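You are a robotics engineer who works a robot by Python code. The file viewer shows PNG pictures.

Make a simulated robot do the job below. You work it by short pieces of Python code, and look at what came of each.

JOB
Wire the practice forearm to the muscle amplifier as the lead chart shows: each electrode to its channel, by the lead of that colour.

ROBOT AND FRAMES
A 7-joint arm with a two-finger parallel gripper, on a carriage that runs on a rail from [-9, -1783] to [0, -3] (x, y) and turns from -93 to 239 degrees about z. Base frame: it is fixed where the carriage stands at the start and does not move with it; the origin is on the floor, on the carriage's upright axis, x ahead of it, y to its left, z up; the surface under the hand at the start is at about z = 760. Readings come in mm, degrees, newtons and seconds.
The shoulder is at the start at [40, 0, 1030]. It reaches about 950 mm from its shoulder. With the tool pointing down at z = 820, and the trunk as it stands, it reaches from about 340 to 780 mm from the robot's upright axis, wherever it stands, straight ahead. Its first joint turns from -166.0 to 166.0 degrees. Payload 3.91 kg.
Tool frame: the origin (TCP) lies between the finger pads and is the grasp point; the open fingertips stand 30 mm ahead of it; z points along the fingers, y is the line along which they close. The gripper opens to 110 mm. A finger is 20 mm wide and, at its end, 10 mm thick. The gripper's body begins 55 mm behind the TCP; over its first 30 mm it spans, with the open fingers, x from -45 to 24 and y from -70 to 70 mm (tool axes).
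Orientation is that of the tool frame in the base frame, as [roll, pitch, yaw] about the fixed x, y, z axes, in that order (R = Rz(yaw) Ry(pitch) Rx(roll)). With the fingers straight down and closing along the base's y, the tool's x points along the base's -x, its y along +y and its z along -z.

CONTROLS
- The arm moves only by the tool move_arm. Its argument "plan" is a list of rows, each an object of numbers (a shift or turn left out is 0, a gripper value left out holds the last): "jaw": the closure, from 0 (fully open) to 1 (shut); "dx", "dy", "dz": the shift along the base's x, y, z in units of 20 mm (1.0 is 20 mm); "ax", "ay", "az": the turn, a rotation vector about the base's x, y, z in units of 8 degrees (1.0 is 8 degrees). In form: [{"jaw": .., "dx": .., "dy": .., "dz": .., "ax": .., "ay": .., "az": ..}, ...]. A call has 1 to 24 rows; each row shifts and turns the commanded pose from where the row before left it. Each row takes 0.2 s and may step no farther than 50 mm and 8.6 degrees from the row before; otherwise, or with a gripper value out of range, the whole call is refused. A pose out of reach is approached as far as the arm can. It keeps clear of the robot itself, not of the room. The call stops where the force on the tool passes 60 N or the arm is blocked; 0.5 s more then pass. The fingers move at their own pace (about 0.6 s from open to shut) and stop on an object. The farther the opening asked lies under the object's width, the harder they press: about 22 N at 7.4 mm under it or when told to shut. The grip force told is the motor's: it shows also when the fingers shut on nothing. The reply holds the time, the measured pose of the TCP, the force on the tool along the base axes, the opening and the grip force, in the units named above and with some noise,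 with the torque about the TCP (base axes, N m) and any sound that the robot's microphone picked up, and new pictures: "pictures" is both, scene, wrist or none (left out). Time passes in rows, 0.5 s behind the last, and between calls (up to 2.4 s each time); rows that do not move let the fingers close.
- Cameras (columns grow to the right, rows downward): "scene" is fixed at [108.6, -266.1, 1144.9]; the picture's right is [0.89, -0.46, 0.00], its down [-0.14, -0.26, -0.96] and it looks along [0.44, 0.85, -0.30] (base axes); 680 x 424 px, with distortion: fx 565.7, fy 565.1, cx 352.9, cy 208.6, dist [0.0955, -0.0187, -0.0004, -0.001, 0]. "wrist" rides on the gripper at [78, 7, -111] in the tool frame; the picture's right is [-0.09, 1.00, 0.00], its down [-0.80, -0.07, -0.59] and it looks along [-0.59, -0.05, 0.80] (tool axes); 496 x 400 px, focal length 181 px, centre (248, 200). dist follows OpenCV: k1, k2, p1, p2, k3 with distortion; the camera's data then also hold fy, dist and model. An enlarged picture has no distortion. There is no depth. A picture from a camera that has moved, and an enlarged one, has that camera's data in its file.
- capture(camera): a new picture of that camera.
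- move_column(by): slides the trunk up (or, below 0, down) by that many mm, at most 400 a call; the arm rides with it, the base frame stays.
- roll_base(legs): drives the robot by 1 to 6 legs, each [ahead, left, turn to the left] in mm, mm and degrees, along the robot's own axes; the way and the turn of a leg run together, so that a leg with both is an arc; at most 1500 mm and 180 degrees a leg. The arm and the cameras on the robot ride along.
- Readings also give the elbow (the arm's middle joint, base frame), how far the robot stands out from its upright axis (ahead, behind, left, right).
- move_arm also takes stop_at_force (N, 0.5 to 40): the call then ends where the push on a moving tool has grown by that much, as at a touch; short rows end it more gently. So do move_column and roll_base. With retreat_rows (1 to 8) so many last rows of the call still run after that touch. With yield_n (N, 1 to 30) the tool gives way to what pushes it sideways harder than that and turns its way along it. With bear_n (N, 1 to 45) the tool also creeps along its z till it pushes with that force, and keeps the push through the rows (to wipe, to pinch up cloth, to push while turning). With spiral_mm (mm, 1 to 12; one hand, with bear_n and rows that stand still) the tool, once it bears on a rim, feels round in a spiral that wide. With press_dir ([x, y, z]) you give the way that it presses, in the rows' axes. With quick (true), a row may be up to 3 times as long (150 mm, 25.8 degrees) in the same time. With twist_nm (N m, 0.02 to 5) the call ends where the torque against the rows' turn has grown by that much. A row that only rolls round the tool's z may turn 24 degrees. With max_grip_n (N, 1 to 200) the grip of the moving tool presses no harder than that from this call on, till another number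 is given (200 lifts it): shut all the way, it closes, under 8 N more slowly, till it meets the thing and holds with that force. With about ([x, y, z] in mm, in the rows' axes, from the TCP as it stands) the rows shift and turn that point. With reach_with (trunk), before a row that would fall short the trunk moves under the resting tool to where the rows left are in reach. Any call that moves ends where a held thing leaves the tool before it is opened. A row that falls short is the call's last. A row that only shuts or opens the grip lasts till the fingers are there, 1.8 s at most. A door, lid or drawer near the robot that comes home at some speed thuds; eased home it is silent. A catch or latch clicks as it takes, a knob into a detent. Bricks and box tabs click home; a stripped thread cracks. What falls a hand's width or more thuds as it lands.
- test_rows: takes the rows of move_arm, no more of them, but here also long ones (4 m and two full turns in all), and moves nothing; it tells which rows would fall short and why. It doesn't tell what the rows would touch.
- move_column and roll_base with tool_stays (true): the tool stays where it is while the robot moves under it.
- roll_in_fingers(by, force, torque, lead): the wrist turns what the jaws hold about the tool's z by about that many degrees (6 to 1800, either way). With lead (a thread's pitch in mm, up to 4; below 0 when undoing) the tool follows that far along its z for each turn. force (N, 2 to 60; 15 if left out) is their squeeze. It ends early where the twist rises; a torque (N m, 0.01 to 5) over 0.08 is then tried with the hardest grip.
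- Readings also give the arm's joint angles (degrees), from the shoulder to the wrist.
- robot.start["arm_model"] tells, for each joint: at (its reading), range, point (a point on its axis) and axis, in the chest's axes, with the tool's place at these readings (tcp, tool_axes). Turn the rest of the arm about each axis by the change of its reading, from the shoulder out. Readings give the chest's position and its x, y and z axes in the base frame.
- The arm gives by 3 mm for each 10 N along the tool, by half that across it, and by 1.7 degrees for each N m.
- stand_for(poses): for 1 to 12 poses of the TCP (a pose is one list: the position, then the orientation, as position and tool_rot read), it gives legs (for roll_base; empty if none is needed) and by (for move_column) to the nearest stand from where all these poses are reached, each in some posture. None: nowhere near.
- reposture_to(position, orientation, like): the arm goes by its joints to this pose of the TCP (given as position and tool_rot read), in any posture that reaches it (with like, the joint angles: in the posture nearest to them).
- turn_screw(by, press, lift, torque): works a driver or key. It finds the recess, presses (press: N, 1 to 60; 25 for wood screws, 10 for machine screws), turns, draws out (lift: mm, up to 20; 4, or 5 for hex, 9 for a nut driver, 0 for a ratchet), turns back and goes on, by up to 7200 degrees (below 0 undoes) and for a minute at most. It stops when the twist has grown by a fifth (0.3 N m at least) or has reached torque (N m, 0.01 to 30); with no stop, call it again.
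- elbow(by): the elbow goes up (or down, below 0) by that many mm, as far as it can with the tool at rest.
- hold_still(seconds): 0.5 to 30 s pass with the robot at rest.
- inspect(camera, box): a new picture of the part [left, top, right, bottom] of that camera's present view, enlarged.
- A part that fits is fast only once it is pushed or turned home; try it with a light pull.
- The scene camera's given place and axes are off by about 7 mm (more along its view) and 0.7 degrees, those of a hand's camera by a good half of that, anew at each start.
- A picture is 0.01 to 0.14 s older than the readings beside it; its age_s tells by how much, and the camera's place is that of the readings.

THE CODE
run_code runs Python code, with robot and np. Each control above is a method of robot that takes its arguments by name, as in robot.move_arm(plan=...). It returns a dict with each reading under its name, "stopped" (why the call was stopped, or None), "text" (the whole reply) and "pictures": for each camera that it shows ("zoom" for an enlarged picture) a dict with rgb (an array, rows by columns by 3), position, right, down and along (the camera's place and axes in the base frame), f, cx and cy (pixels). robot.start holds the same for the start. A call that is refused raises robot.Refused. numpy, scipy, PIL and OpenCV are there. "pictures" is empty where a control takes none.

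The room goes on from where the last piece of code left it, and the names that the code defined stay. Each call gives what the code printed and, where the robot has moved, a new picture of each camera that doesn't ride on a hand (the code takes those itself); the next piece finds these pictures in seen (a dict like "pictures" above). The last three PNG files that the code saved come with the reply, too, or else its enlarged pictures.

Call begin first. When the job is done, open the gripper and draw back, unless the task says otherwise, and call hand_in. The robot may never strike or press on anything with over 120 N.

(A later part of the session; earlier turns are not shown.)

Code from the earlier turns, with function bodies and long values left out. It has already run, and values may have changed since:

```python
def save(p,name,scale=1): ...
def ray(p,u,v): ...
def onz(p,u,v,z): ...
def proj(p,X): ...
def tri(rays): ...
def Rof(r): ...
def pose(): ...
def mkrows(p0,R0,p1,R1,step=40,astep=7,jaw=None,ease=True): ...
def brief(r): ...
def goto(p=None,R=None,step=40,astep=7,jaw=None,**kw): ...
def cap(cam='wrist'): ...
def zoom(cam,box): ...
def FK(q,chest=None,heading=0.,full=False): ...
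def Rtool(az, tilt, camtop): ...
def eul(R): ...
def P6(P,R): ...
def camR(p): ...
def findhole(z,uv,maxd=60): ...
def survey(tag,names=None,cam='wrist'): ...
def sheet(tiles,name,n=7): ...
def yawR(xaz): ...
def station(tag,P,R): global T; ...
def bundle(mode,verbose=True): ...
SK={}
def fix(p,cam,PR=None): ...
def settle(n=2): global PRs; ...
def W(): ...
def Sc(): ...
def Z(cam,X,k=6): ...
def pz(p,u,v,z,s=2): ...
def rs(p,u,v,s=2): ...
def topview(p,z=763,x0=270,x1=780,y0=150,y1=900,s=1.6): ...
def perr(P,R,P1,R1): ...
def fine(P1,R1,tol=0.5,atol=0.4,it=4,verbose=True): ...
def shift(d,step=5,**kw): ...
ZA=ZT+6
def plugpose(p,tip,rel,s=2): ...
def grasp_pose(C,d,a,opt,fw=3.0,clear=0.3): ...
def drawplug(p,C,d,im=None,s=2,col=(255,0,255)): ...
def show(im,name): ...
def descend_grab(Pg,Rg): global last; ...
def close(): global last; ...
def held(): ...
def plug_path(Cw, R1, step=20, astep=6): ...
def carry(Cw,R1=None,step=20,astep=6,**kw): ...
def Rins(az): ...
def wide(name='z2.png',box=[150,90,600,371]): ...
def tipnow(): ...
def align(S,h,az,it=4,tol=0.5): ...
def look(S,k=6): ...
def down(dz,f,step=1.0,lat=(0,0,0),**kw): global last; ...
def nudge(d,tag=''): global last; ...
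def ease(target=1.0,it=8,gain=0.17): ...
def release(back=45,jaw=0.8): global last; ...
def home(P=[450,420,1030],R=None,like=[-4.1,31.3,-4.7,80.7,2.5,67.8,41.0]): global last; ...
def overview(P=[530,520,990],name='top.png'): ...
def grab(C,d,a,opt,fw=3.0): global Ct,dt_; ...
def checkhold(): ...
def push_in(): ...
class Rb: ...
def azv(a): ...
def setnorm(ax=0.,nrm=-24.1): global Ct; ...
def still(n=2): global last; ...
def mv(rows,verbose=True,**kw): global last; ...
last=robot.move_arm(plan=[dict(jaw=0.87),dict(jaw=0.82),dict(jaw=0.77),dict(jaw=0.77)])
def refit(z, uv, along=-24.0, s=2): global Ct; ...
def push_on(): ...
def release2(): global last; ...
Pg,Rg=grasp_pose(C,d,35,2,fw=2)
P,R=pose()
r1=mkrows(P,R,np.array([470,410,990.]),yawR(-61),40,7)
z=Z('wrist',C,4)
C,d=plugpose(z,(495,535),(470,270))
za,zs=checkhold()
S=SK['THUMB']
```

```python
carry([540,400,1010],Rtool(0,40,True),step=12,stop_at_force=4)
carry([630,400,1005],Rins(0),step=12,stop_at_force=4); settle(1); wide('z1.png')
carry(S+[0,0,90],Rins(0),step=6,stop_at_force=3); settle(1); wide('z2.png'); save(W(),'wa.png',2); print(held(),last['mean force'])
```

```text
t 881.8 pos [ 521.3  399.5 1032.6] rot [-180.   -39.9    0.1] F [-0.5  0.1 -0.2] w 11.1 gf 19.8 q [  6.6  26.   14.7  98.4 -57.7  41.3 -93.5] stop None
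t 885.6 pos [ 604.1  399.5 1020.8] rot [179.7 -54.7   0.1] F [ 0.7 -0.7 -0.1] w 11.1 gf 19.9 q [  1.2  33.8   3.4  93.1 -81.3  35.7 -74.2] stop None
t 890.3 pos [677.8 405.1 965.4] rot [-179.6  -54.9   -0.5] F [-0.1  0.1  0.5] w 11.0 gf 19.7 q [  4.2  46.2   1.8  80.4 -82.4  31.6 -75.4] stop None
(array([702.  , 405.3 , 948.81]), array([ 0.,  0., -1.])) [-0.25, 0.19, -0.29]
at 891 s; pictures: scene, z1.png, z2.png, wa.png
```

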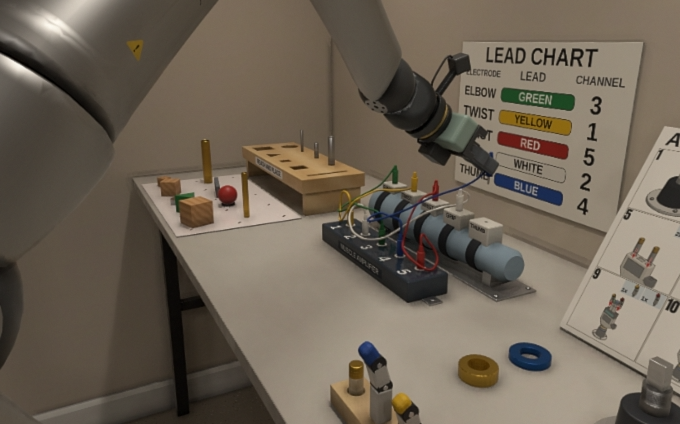

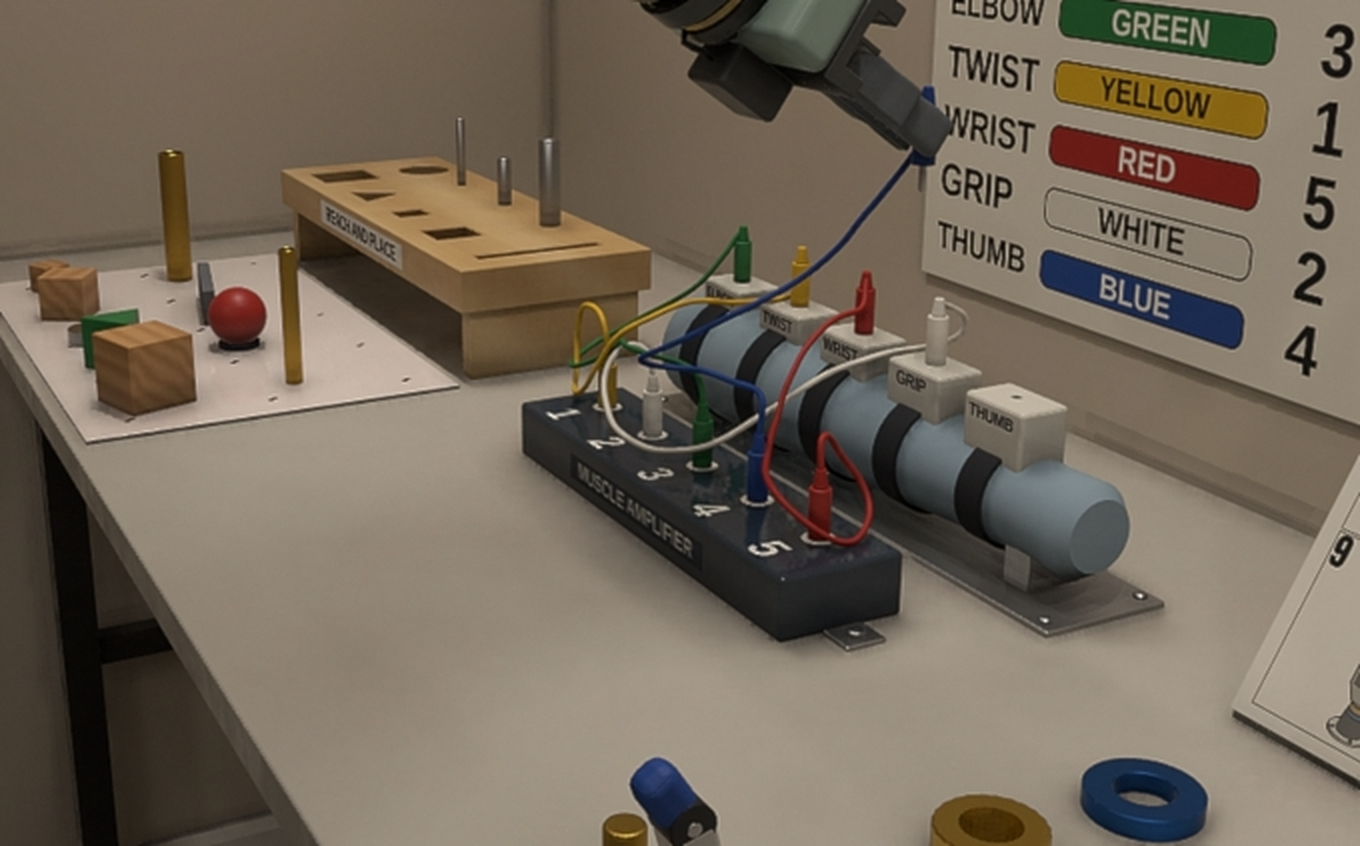

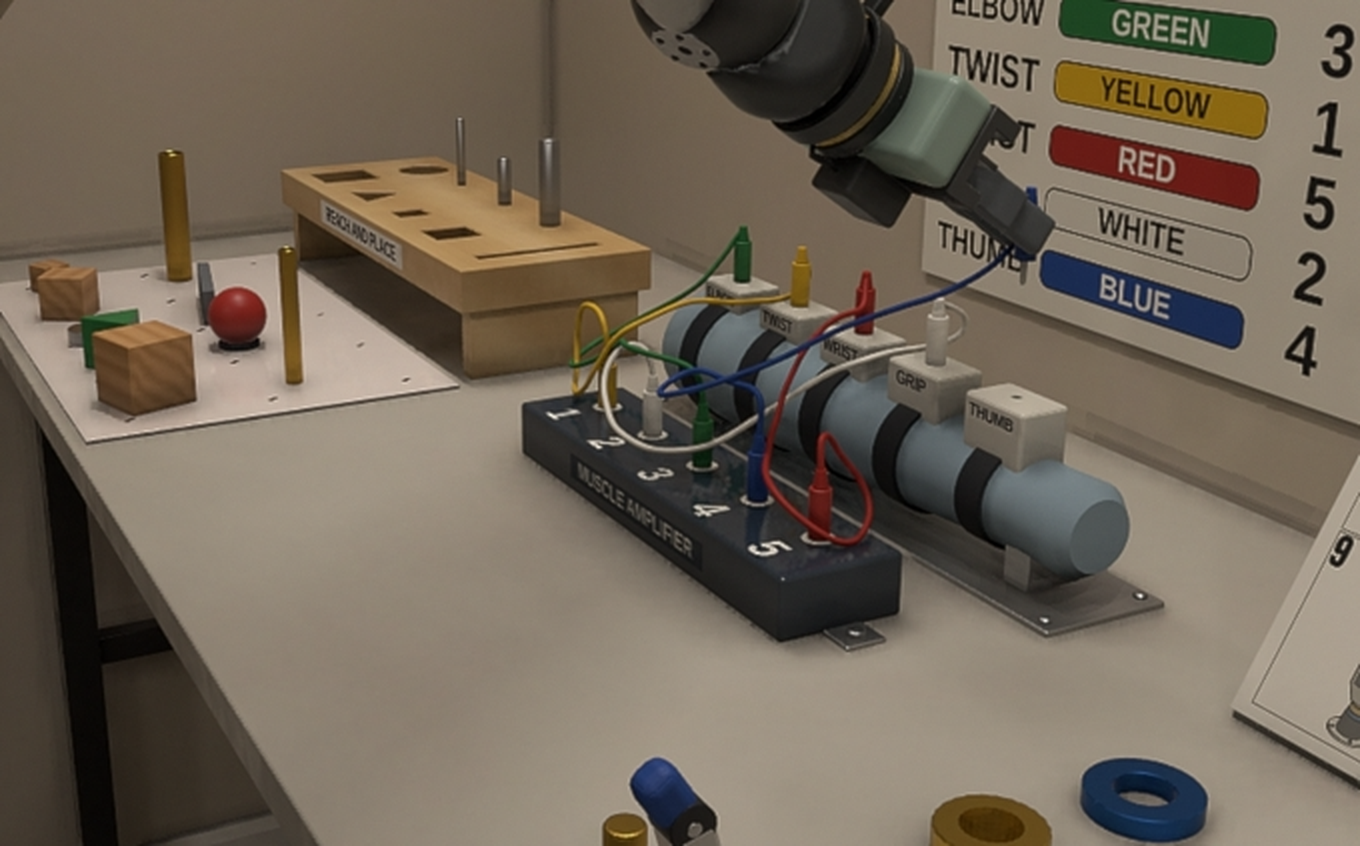

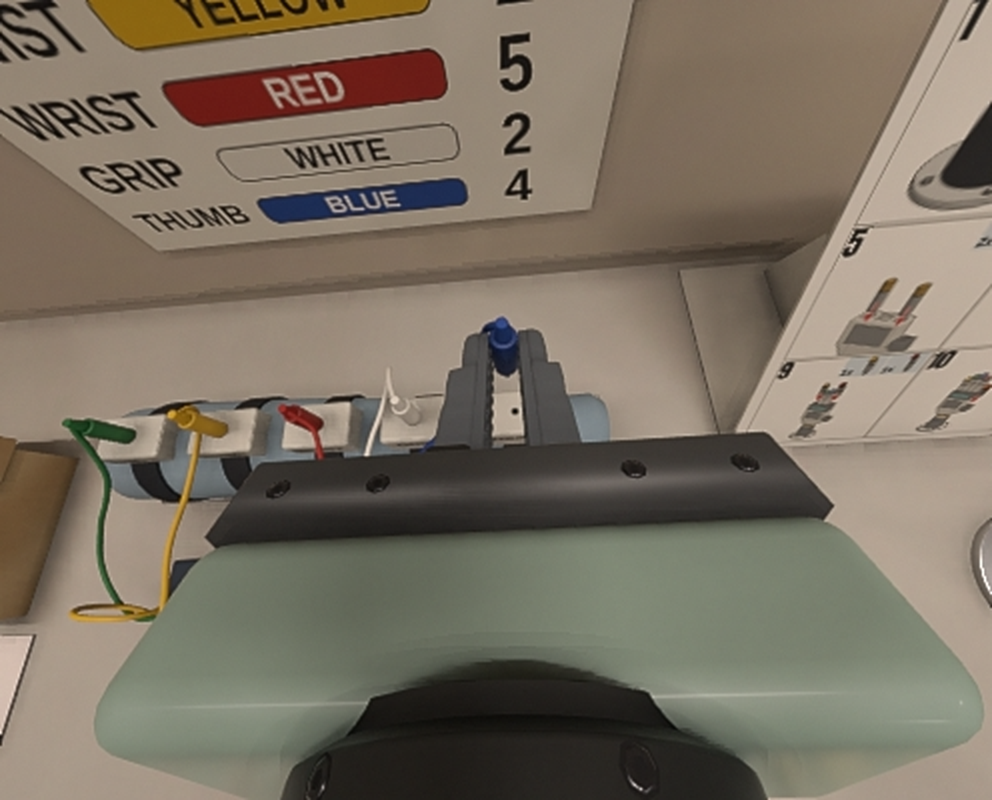

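```python
carry(S+[0,0,42],Rins(0),step=4,stop_at_force=3); align(S,5,0,it=2); look(S)
```

```text
t 893.9 pos [678.2 402.4 913.4] rot [-179.6  -54.9   -0.5] F [0.6 0.4 0.4] w 11.0 gf 19.7 q [  2.2  50.4  -1.7  81.6 -89.5  29.4 -65.1] stop None
align 2 err [-0.73  0.23 -0.33] lean 0.31 F [ 0.04  0.17 -0.16] q [  2.2  51.1  -1.7  81.2 -89.7  29.1 -65.3]
at 897 s; pictures: scene, z1.png, z2.png
```

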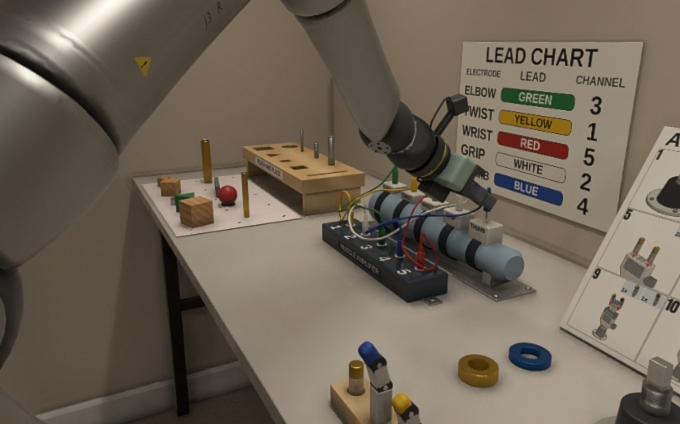

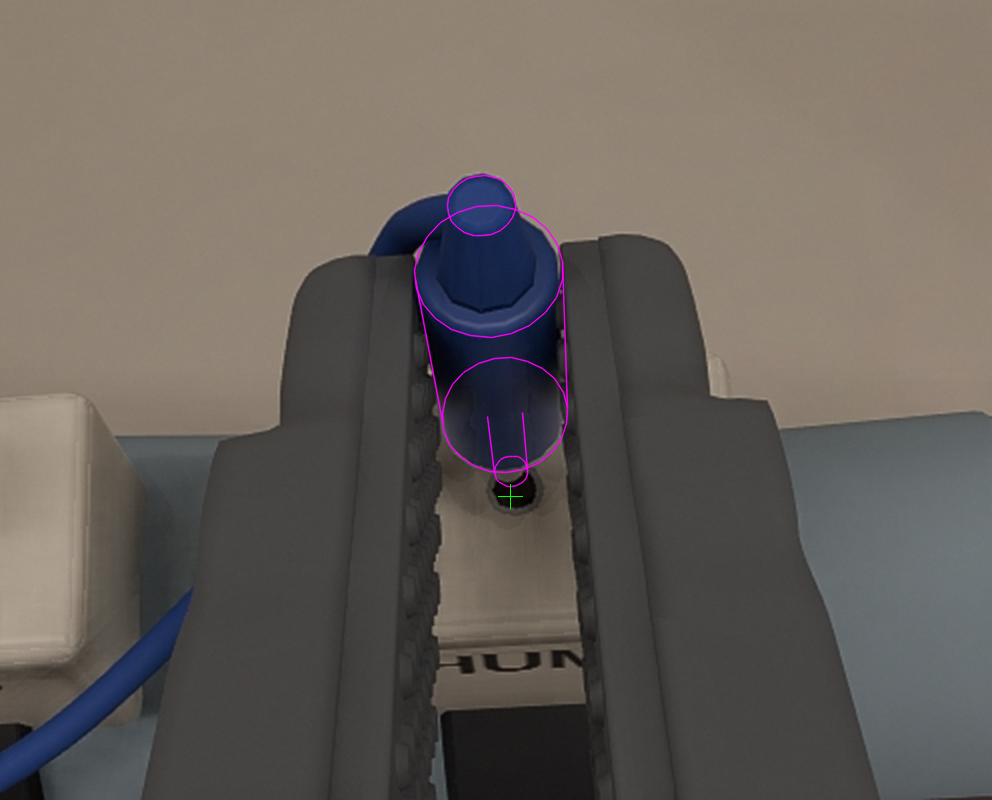

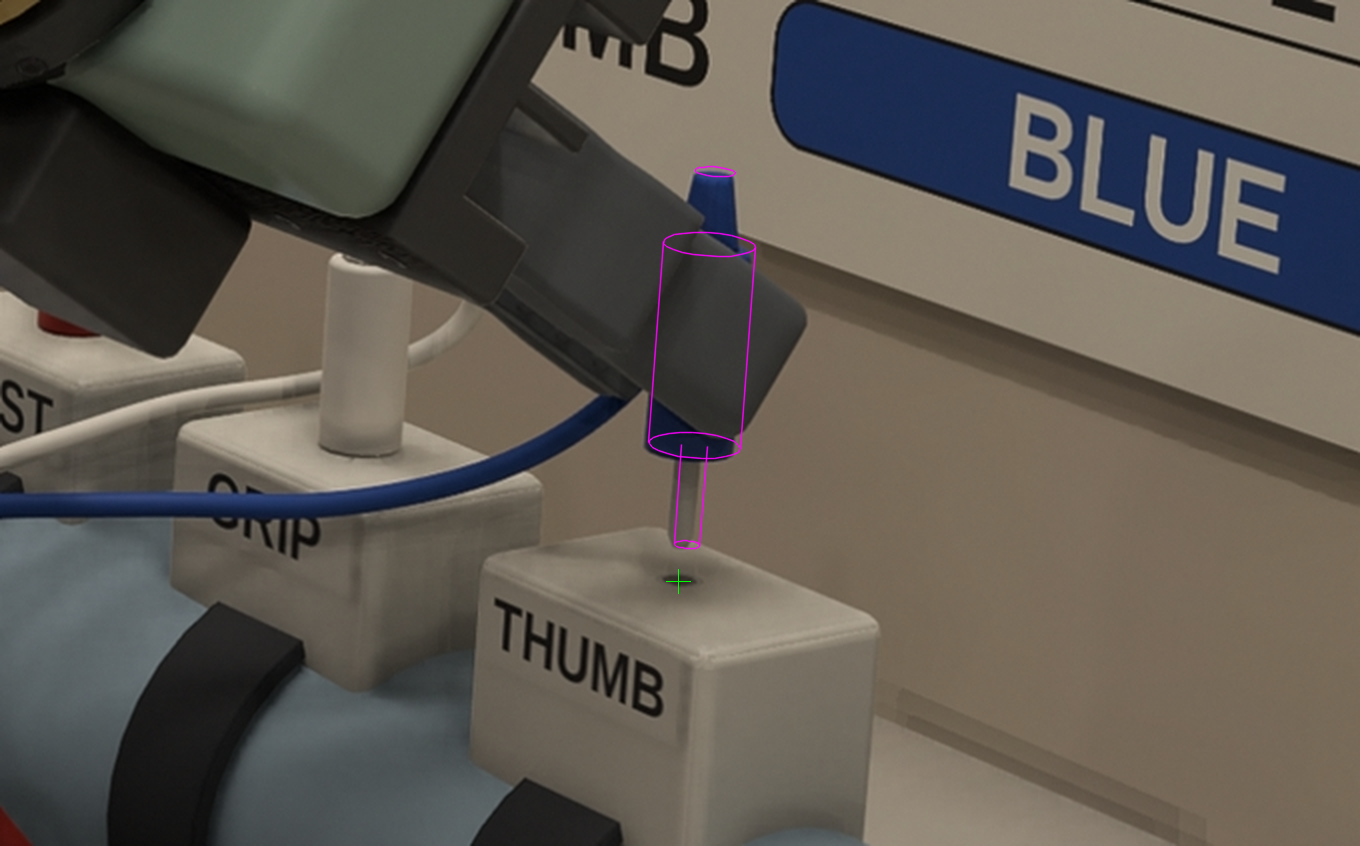

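```python
nudge([-0.35,-0.3,-1.5]); down(8,4)
if (tipnow()-S)[2]<-2.0 and last['mean force'][2]<3.8: push_on()
look(S)
```

```text
tip-S [-1.27  1.67  4.33] F [ 0.53 -0.28 -0.45]
down: tip-S [-0.11  0.51 -0.39] F [ 0.6 -1.5  0.5] [ 0.43 -0.97  0.66] T [-0.01, -0.04, -0.01] w 11.0 stop stopped in row 7: the force on the tool  []
at 900 s; pictures: scene, z1.png, z2.png
```

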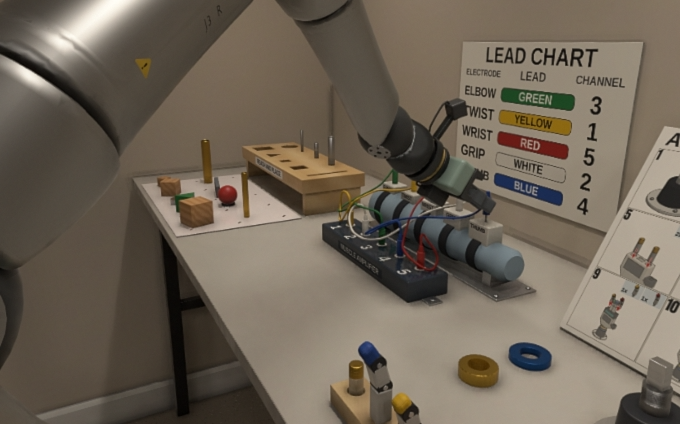

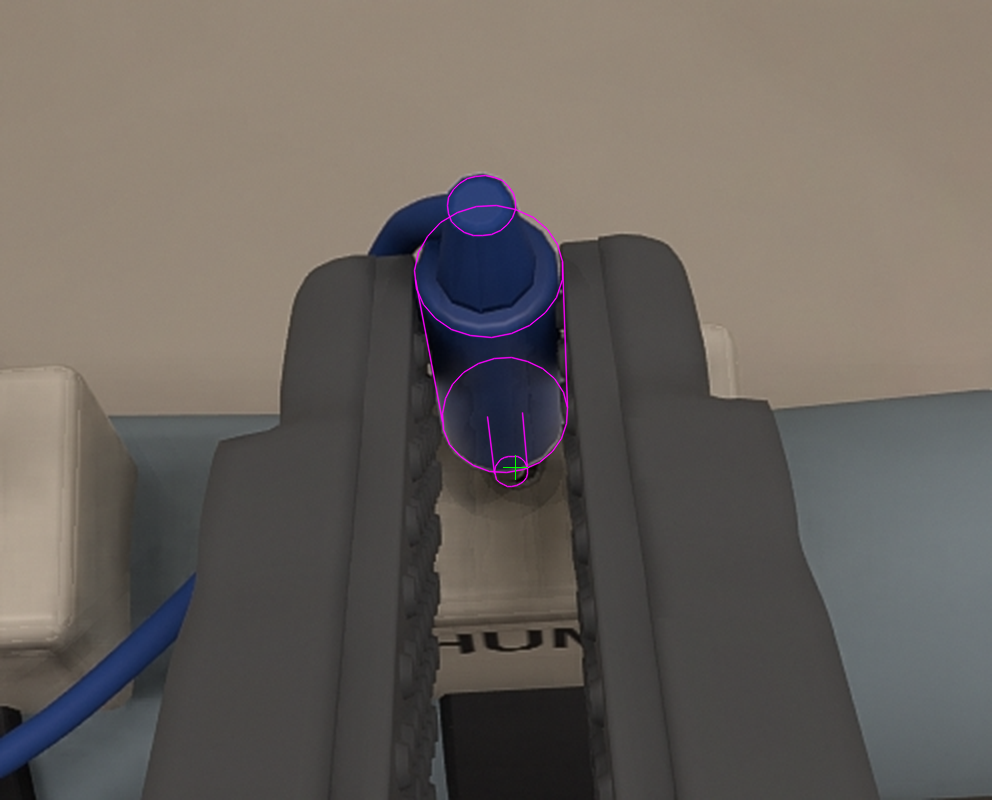

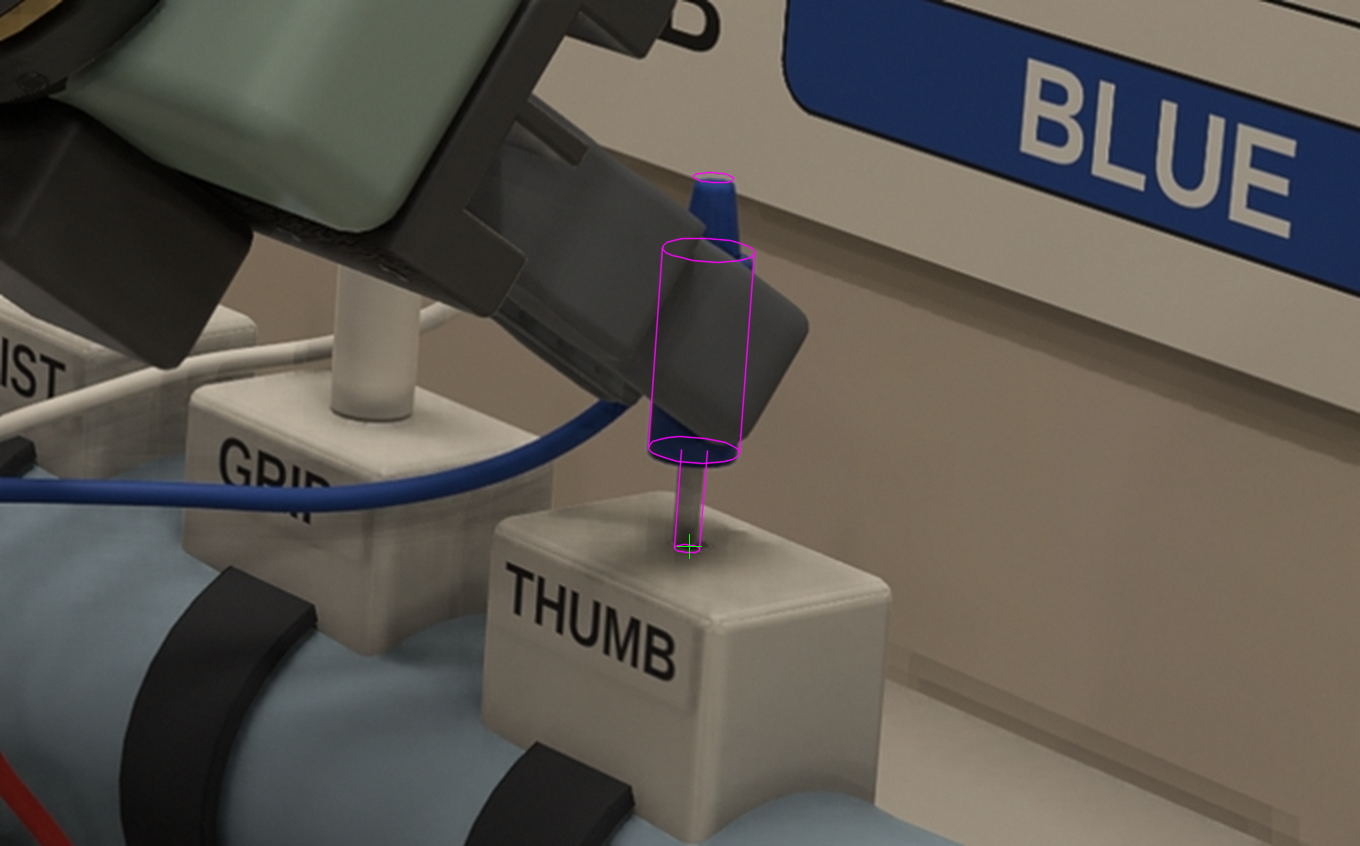

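```python
nudge([0.1,-1.0,0.3]); down(5,4); look(S)
```

```text
tip-S [-0.11 -0.33 -0.19] F [ 0.11 -0.47 -0.02]
down: tip-S [ 0.34  0.21 -3.21] F [ 0.4 -0.3  2.8] [ 0.44 -0.77  3.38] T [-0.04, -0.1, 0.02] w 11.0 stop  []
at 903 s; pictures: scene, z1.png, z2.png
```

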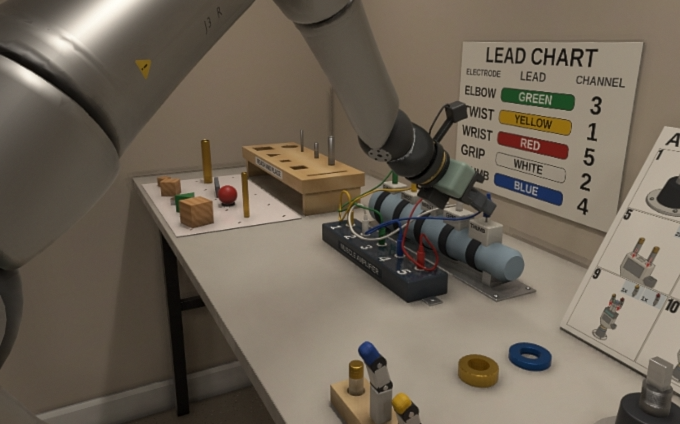

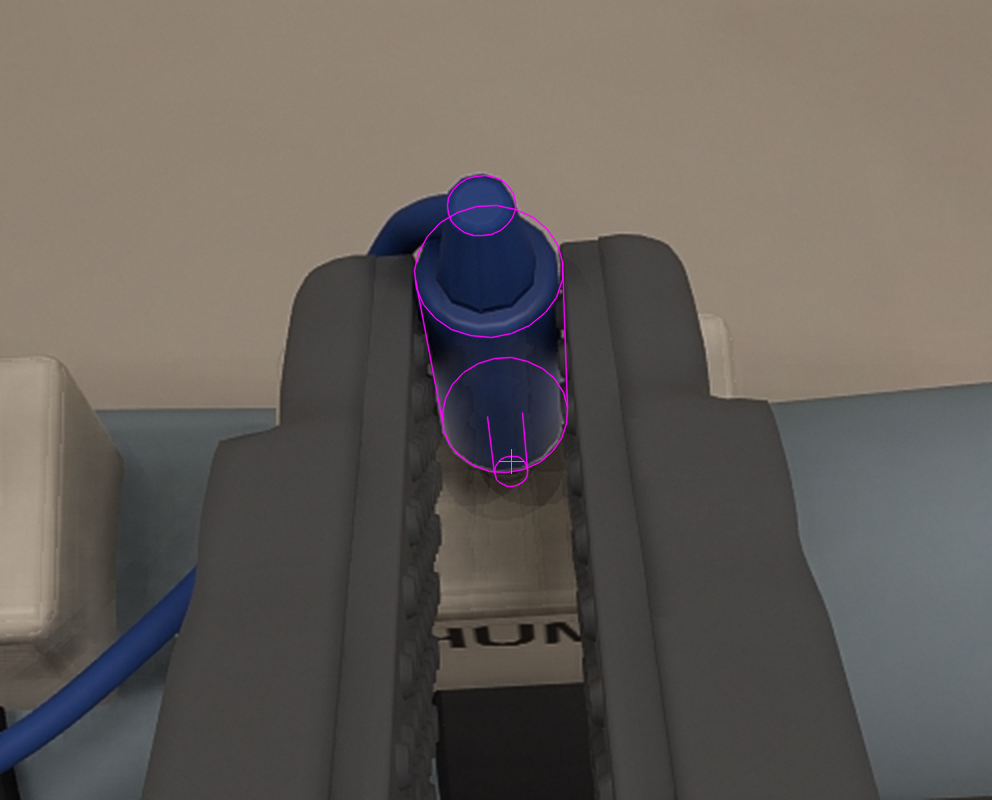

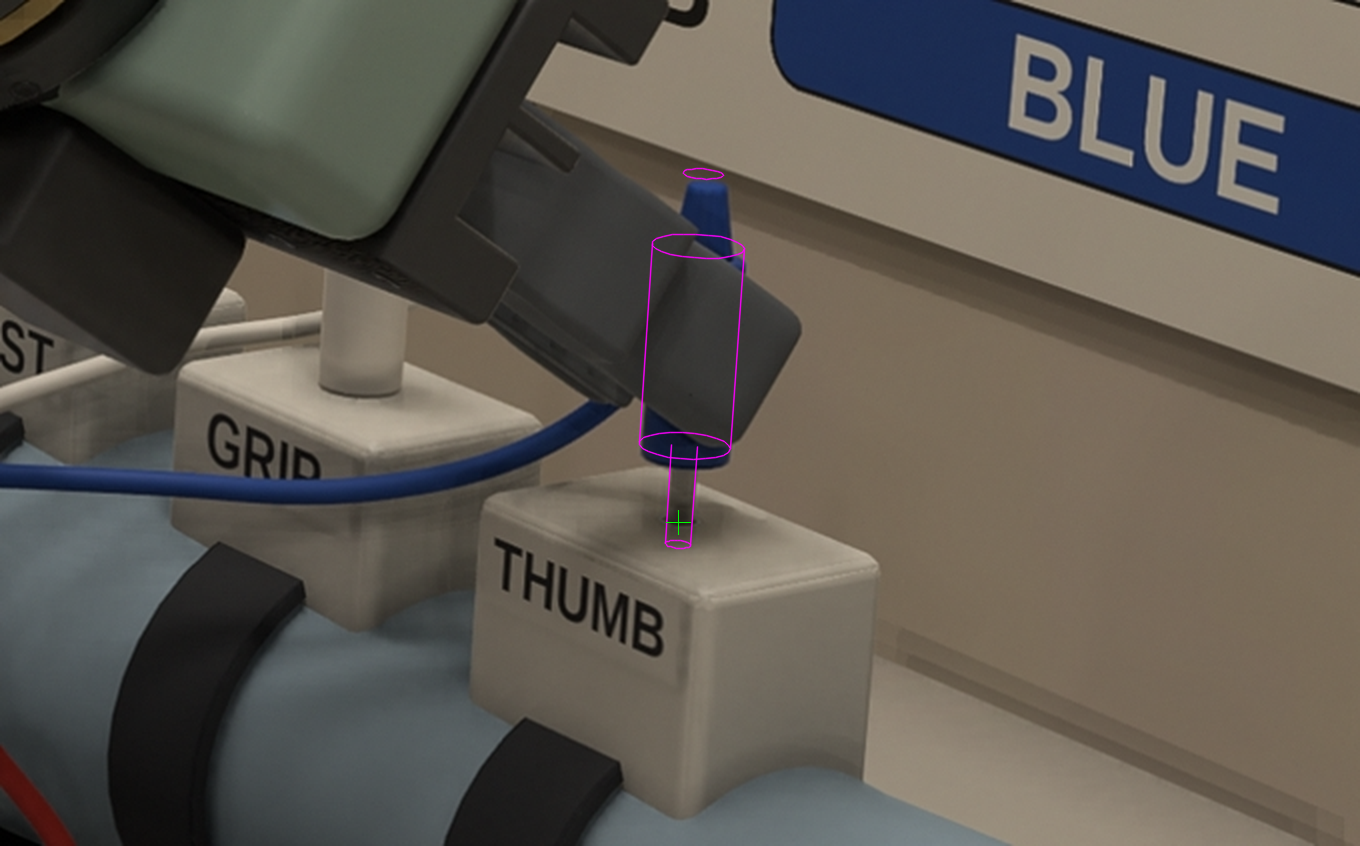

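```python
push_on(); look(S)
```

```text
down: tip-S [ 0.32  0.35 -6.46] F [ 0.2 -1.3  3.6] [ 0.34 -0.09  3.42] T [-0.04, -0.1, -0.05] w 11.0 stop  []
down: tip-S [ 0.6  -0.17 -7.72] F [-0.3 -0.3  7.5] [-0.21 -0.4   6.98] T [0.0, -0.17, 0.03] w 11.0 stop  []
down: tip-S [ 0.52  0.33 -9.86] F [-0.5 -0.9  6.6] [-0.02 -0.89  6.54] T [-0.02, -0.16, -0.03] w 11.0 stop  []
down: tip-S [  0.53   0.33 -12.59] F [ 0.4 -0.8  9.1] [ 1.18 -1.03  9.22] T [-0.04, -0.27, -0.03] w 11.0 stop  ['heard: snap']
down: tip-S [  0.66   0.36 -12.66] F [-0.8 -1.  13. ] [-1.7  -1.09 13.67] T [-0.04, -0.34, -0.02] w 11.0 stop  []
at 911 s; pictures: scene, z1.png, z2.png
```

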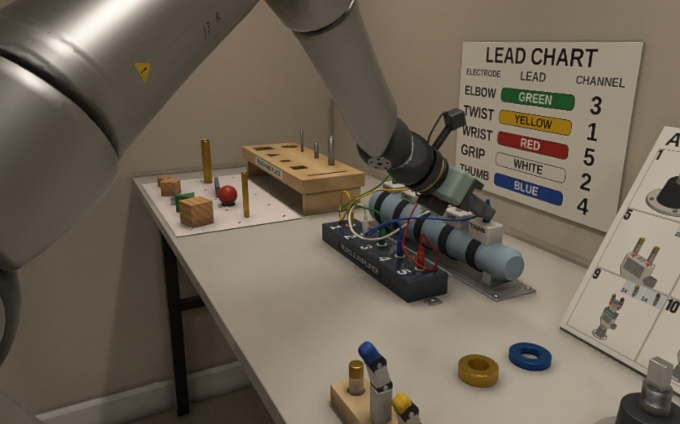

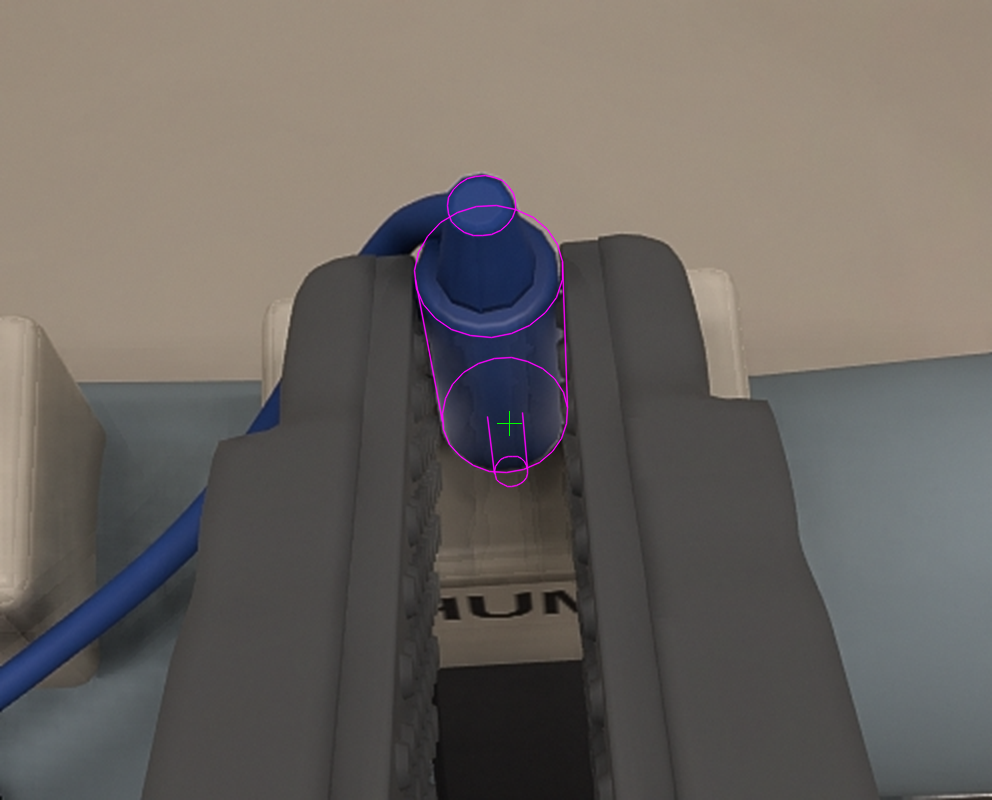

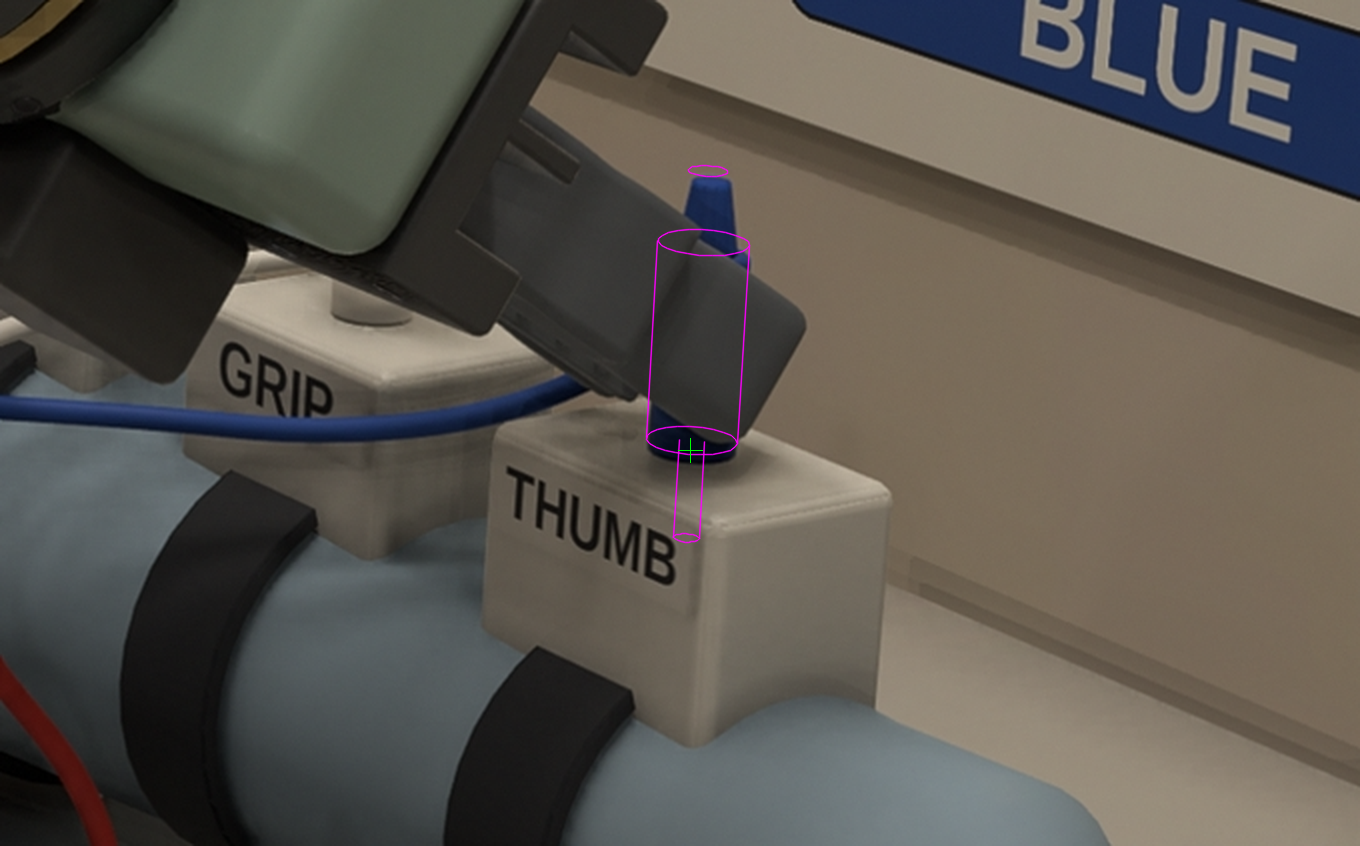

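```python
ease(-2.0,it=10); ease(1.0,it=2); release2()
shift([-10,0,90],step=8,stop_at_force=5); shift([-50,0,30],step=20); home(); settle(1)
z=wide('z1.png',[375,160,515,247]); z=wide('z2.png',[315,185,455,283]); z=wide('wa.png',[300,140,540,310])
```

```text
ease tip-S [  0.68   0.34 -12.61] F [0.93 0.66 9.98]
ease tip-S [  0.55   0.41 -12.64] F [-0.72 -0.56  6.7 ]
ease tip-S [  0.42   0.37 -12.66] F [ 1.85 -0.85  3.43]
ease tip-S [  0.44   0.25 -12.71] F [ 0.42 -0.77  3.66]
ease tip-S [  0.54   0.29 -12.61] F [1.96 1.11 0.6 ]
ease tip-S [  0.57   0.31 -12.55] F [-0.01  0.5  -0.34]
ease tip-S [  0.56   0.35 -12.55] F [-0.33 -0.51 -0.11]
ease tip-S [  0.83  -0.03 -12.37] F [-0.73  0.31 -2.26]
ease tip-S [  0.81  -0.03 -12.43] F [-0.59 -0.22 -0.69]
ease tip-S [  0.81  -0.03 -12.43] F [-0.38  0.32 -0.23]
t 924.6 pos [656.2 402.7 908.5] rot [179.6 -54.8   0.7] F [-0.8  0.4 -0.9] w 19.8 gf 0.0 q [ -0.2  48.7  -3.1  86.1 -92.6  29.6 -60.1] stop None
t 929.1 pos [644.8 402.5 998.7] rot [179.6 -54.8   0.7] F [-0.5 -0.3  0. ] w 19.8 gf 0.1 q [  1.7  39.6   0.6  86.6 -80.2  32.4 -76.4] stop None
t 930.2 pos [ 596.6  403.7 1026.5] rot [179.6 -54.8   0.7] F [-0.7 -0.1 -1.2] w 19.8 gf 0.0 q [ -1.2  32.7   1.1  94.1 -80.   35.1 -74.5] stop None
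t 933.1 pos [ 449.3  418.6 1031.6] rot [ 179.8    0.3 -179.8] F [-0.3  0.2  0.5] w 19.8 gf 0.1 q [-4.9 30.9 -4.6 81.6  2.5 67.3 41.2] stop None
at 934 s; pictures: scene, z1.png, z2.png, wa.png
```

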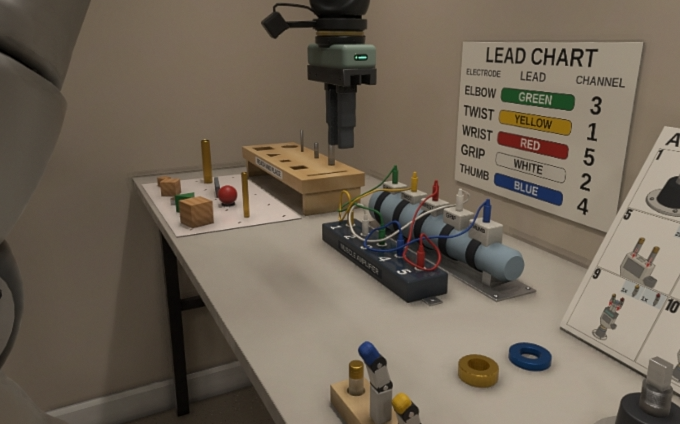

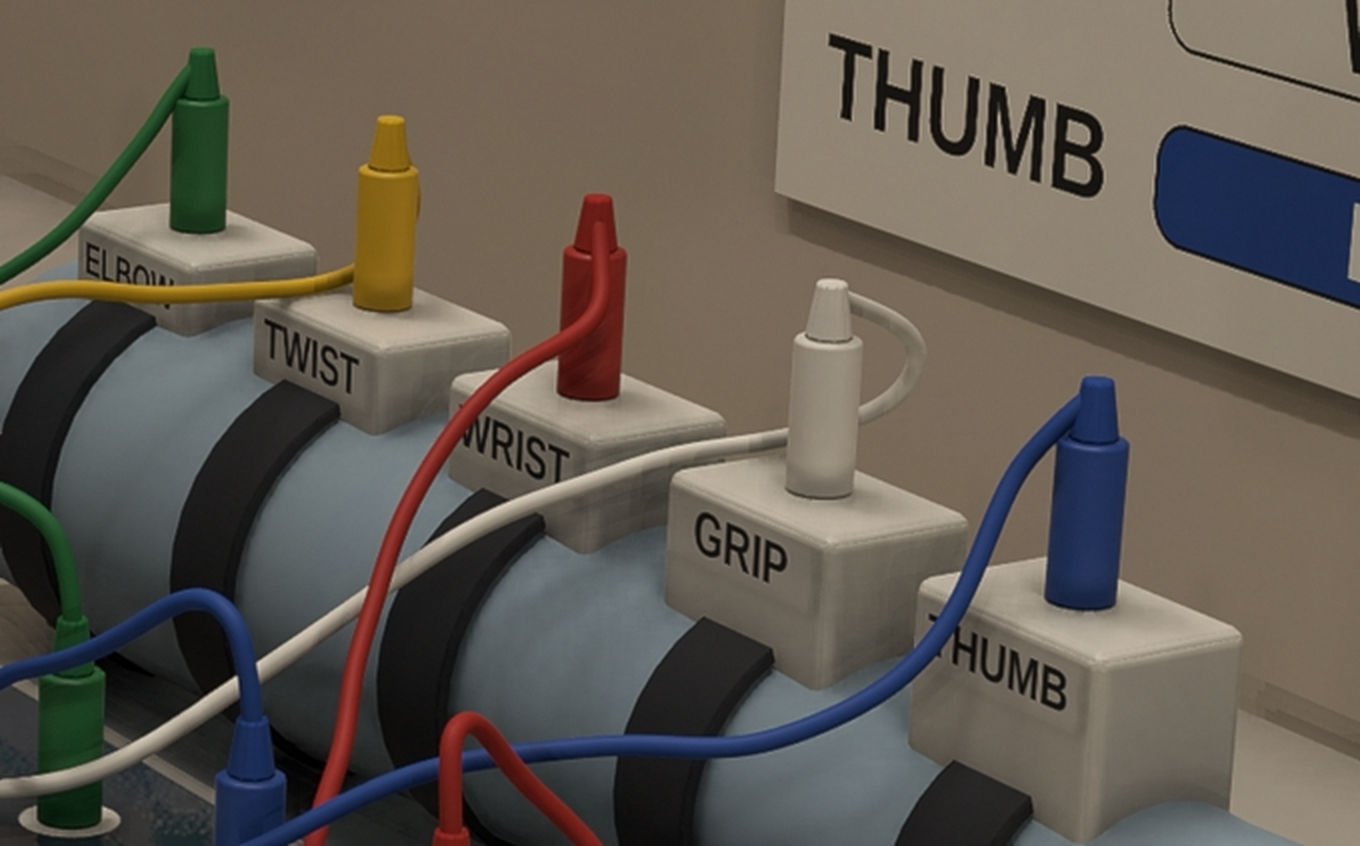

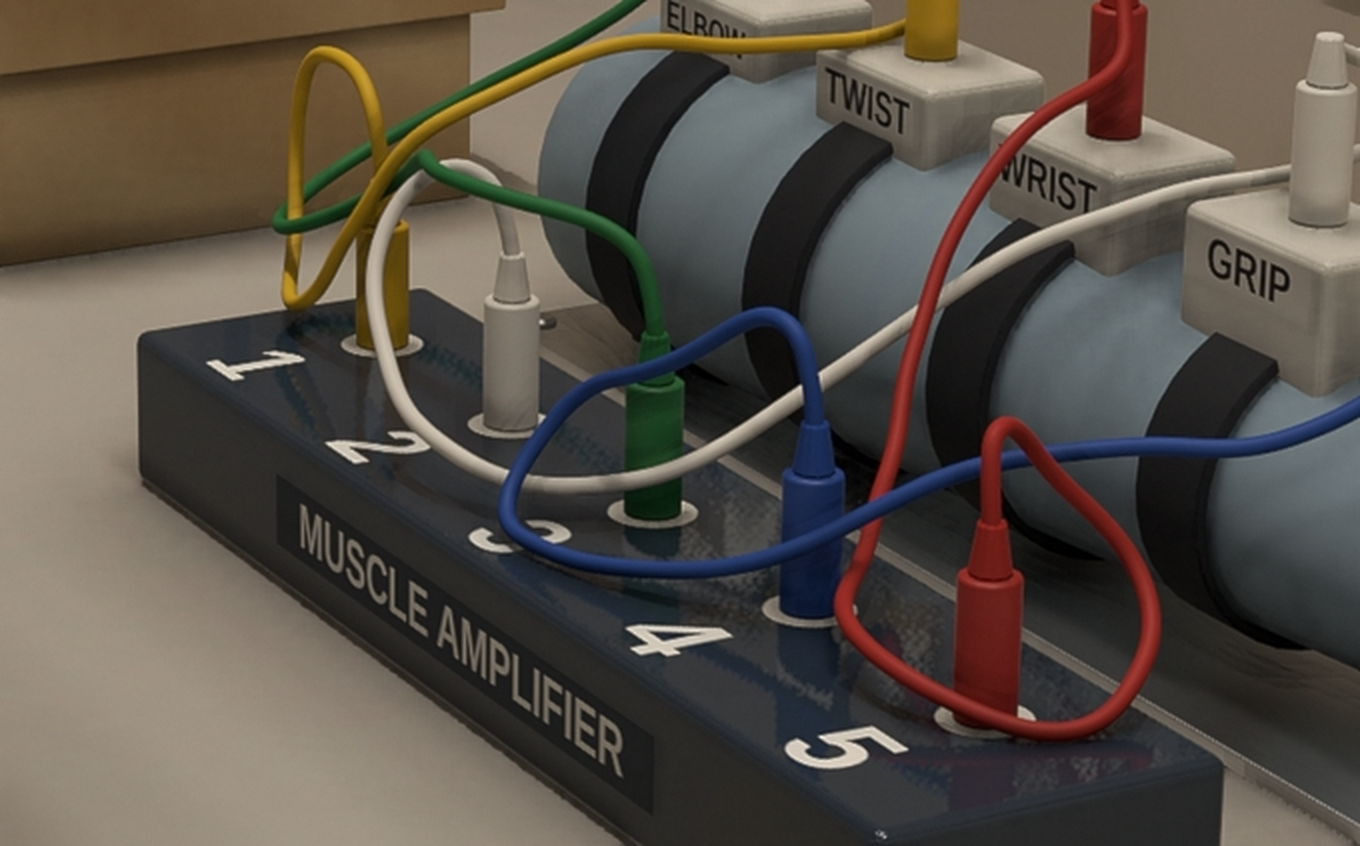

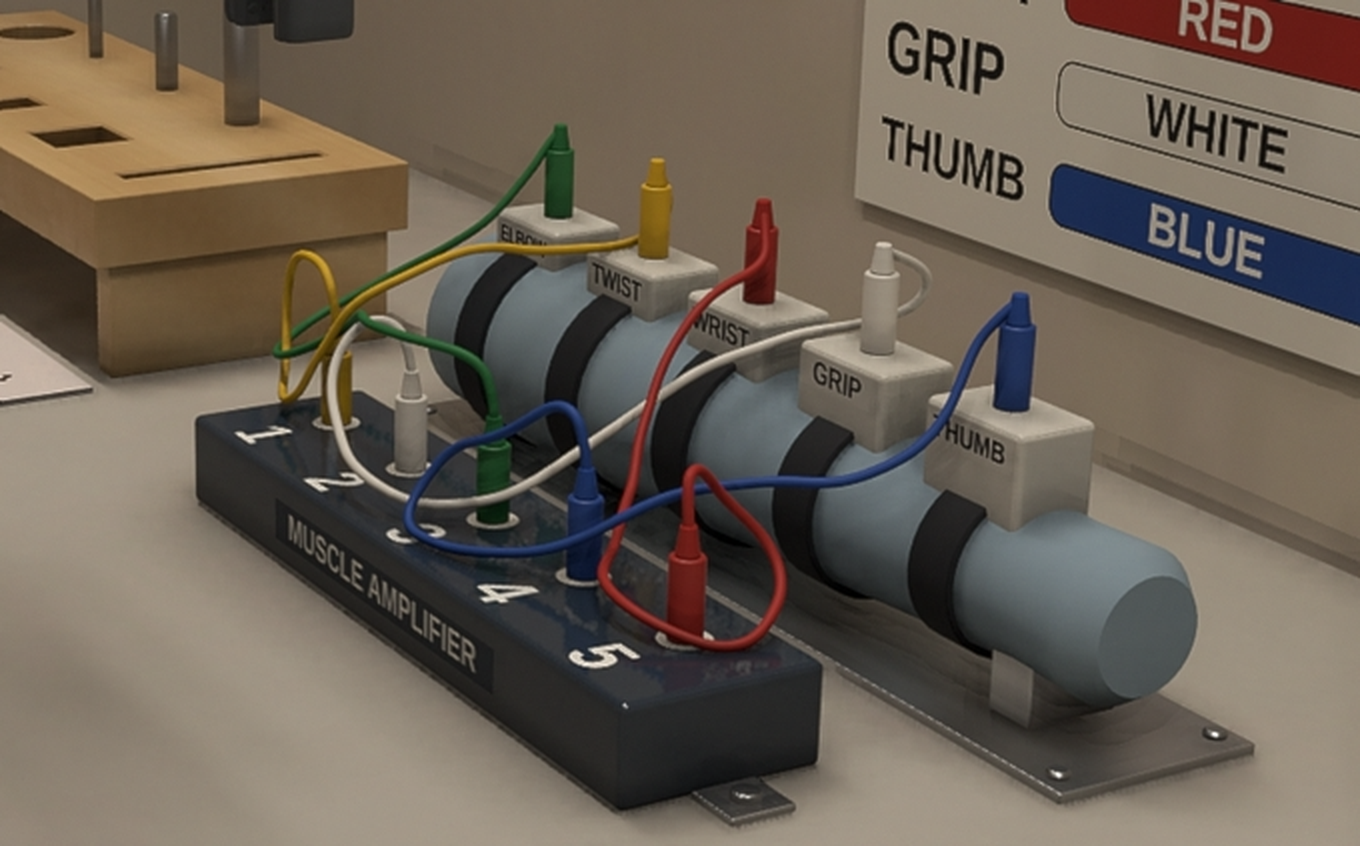

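```python
robot.move_arm(plan=[dict(jaw=0.0)]*4); robot.hold_still(seconds=3); settle(1)
z=Z('scene',(np.array(SK['1'])+np.array(SK['2']))/2+[0,0,15],6); save(z,'z1.png',2)
ims=[]
for k in ['1','2','3','4','5']:
    X=np.array(SK[k]); zz=Z('scene',X+[0,0,18],6); im=drawplug(zz,X+[0,0,14.],np.array([0,0,-1.]))
    u,v=((proj(zz,X+[0,0,18])+0.5)*2).astype(int); ims.append(np.array(im)[max(0,v-200):v+200,u-120:u+120])
from PIL import Image
Image.fromarray(np.hstack(ims)).save('z1.png')
zc=fix(zoom('scene',[420,30,680,240]),'scene'); save(zc,'z2.png',1)
a=robot.start['pictures']['scene']['rgb']; b=Sc()['rgb']
Image.fromarray(np.vstack([a,b])).resize((1020,1272)).save('wa.png'); print(last['grip_width'],pose()[0])
```

```text
109.7 [ 449.3  418.9 1031.7]
at 938 s; pictures: scene, z1.png, z2.png, wa.png
```

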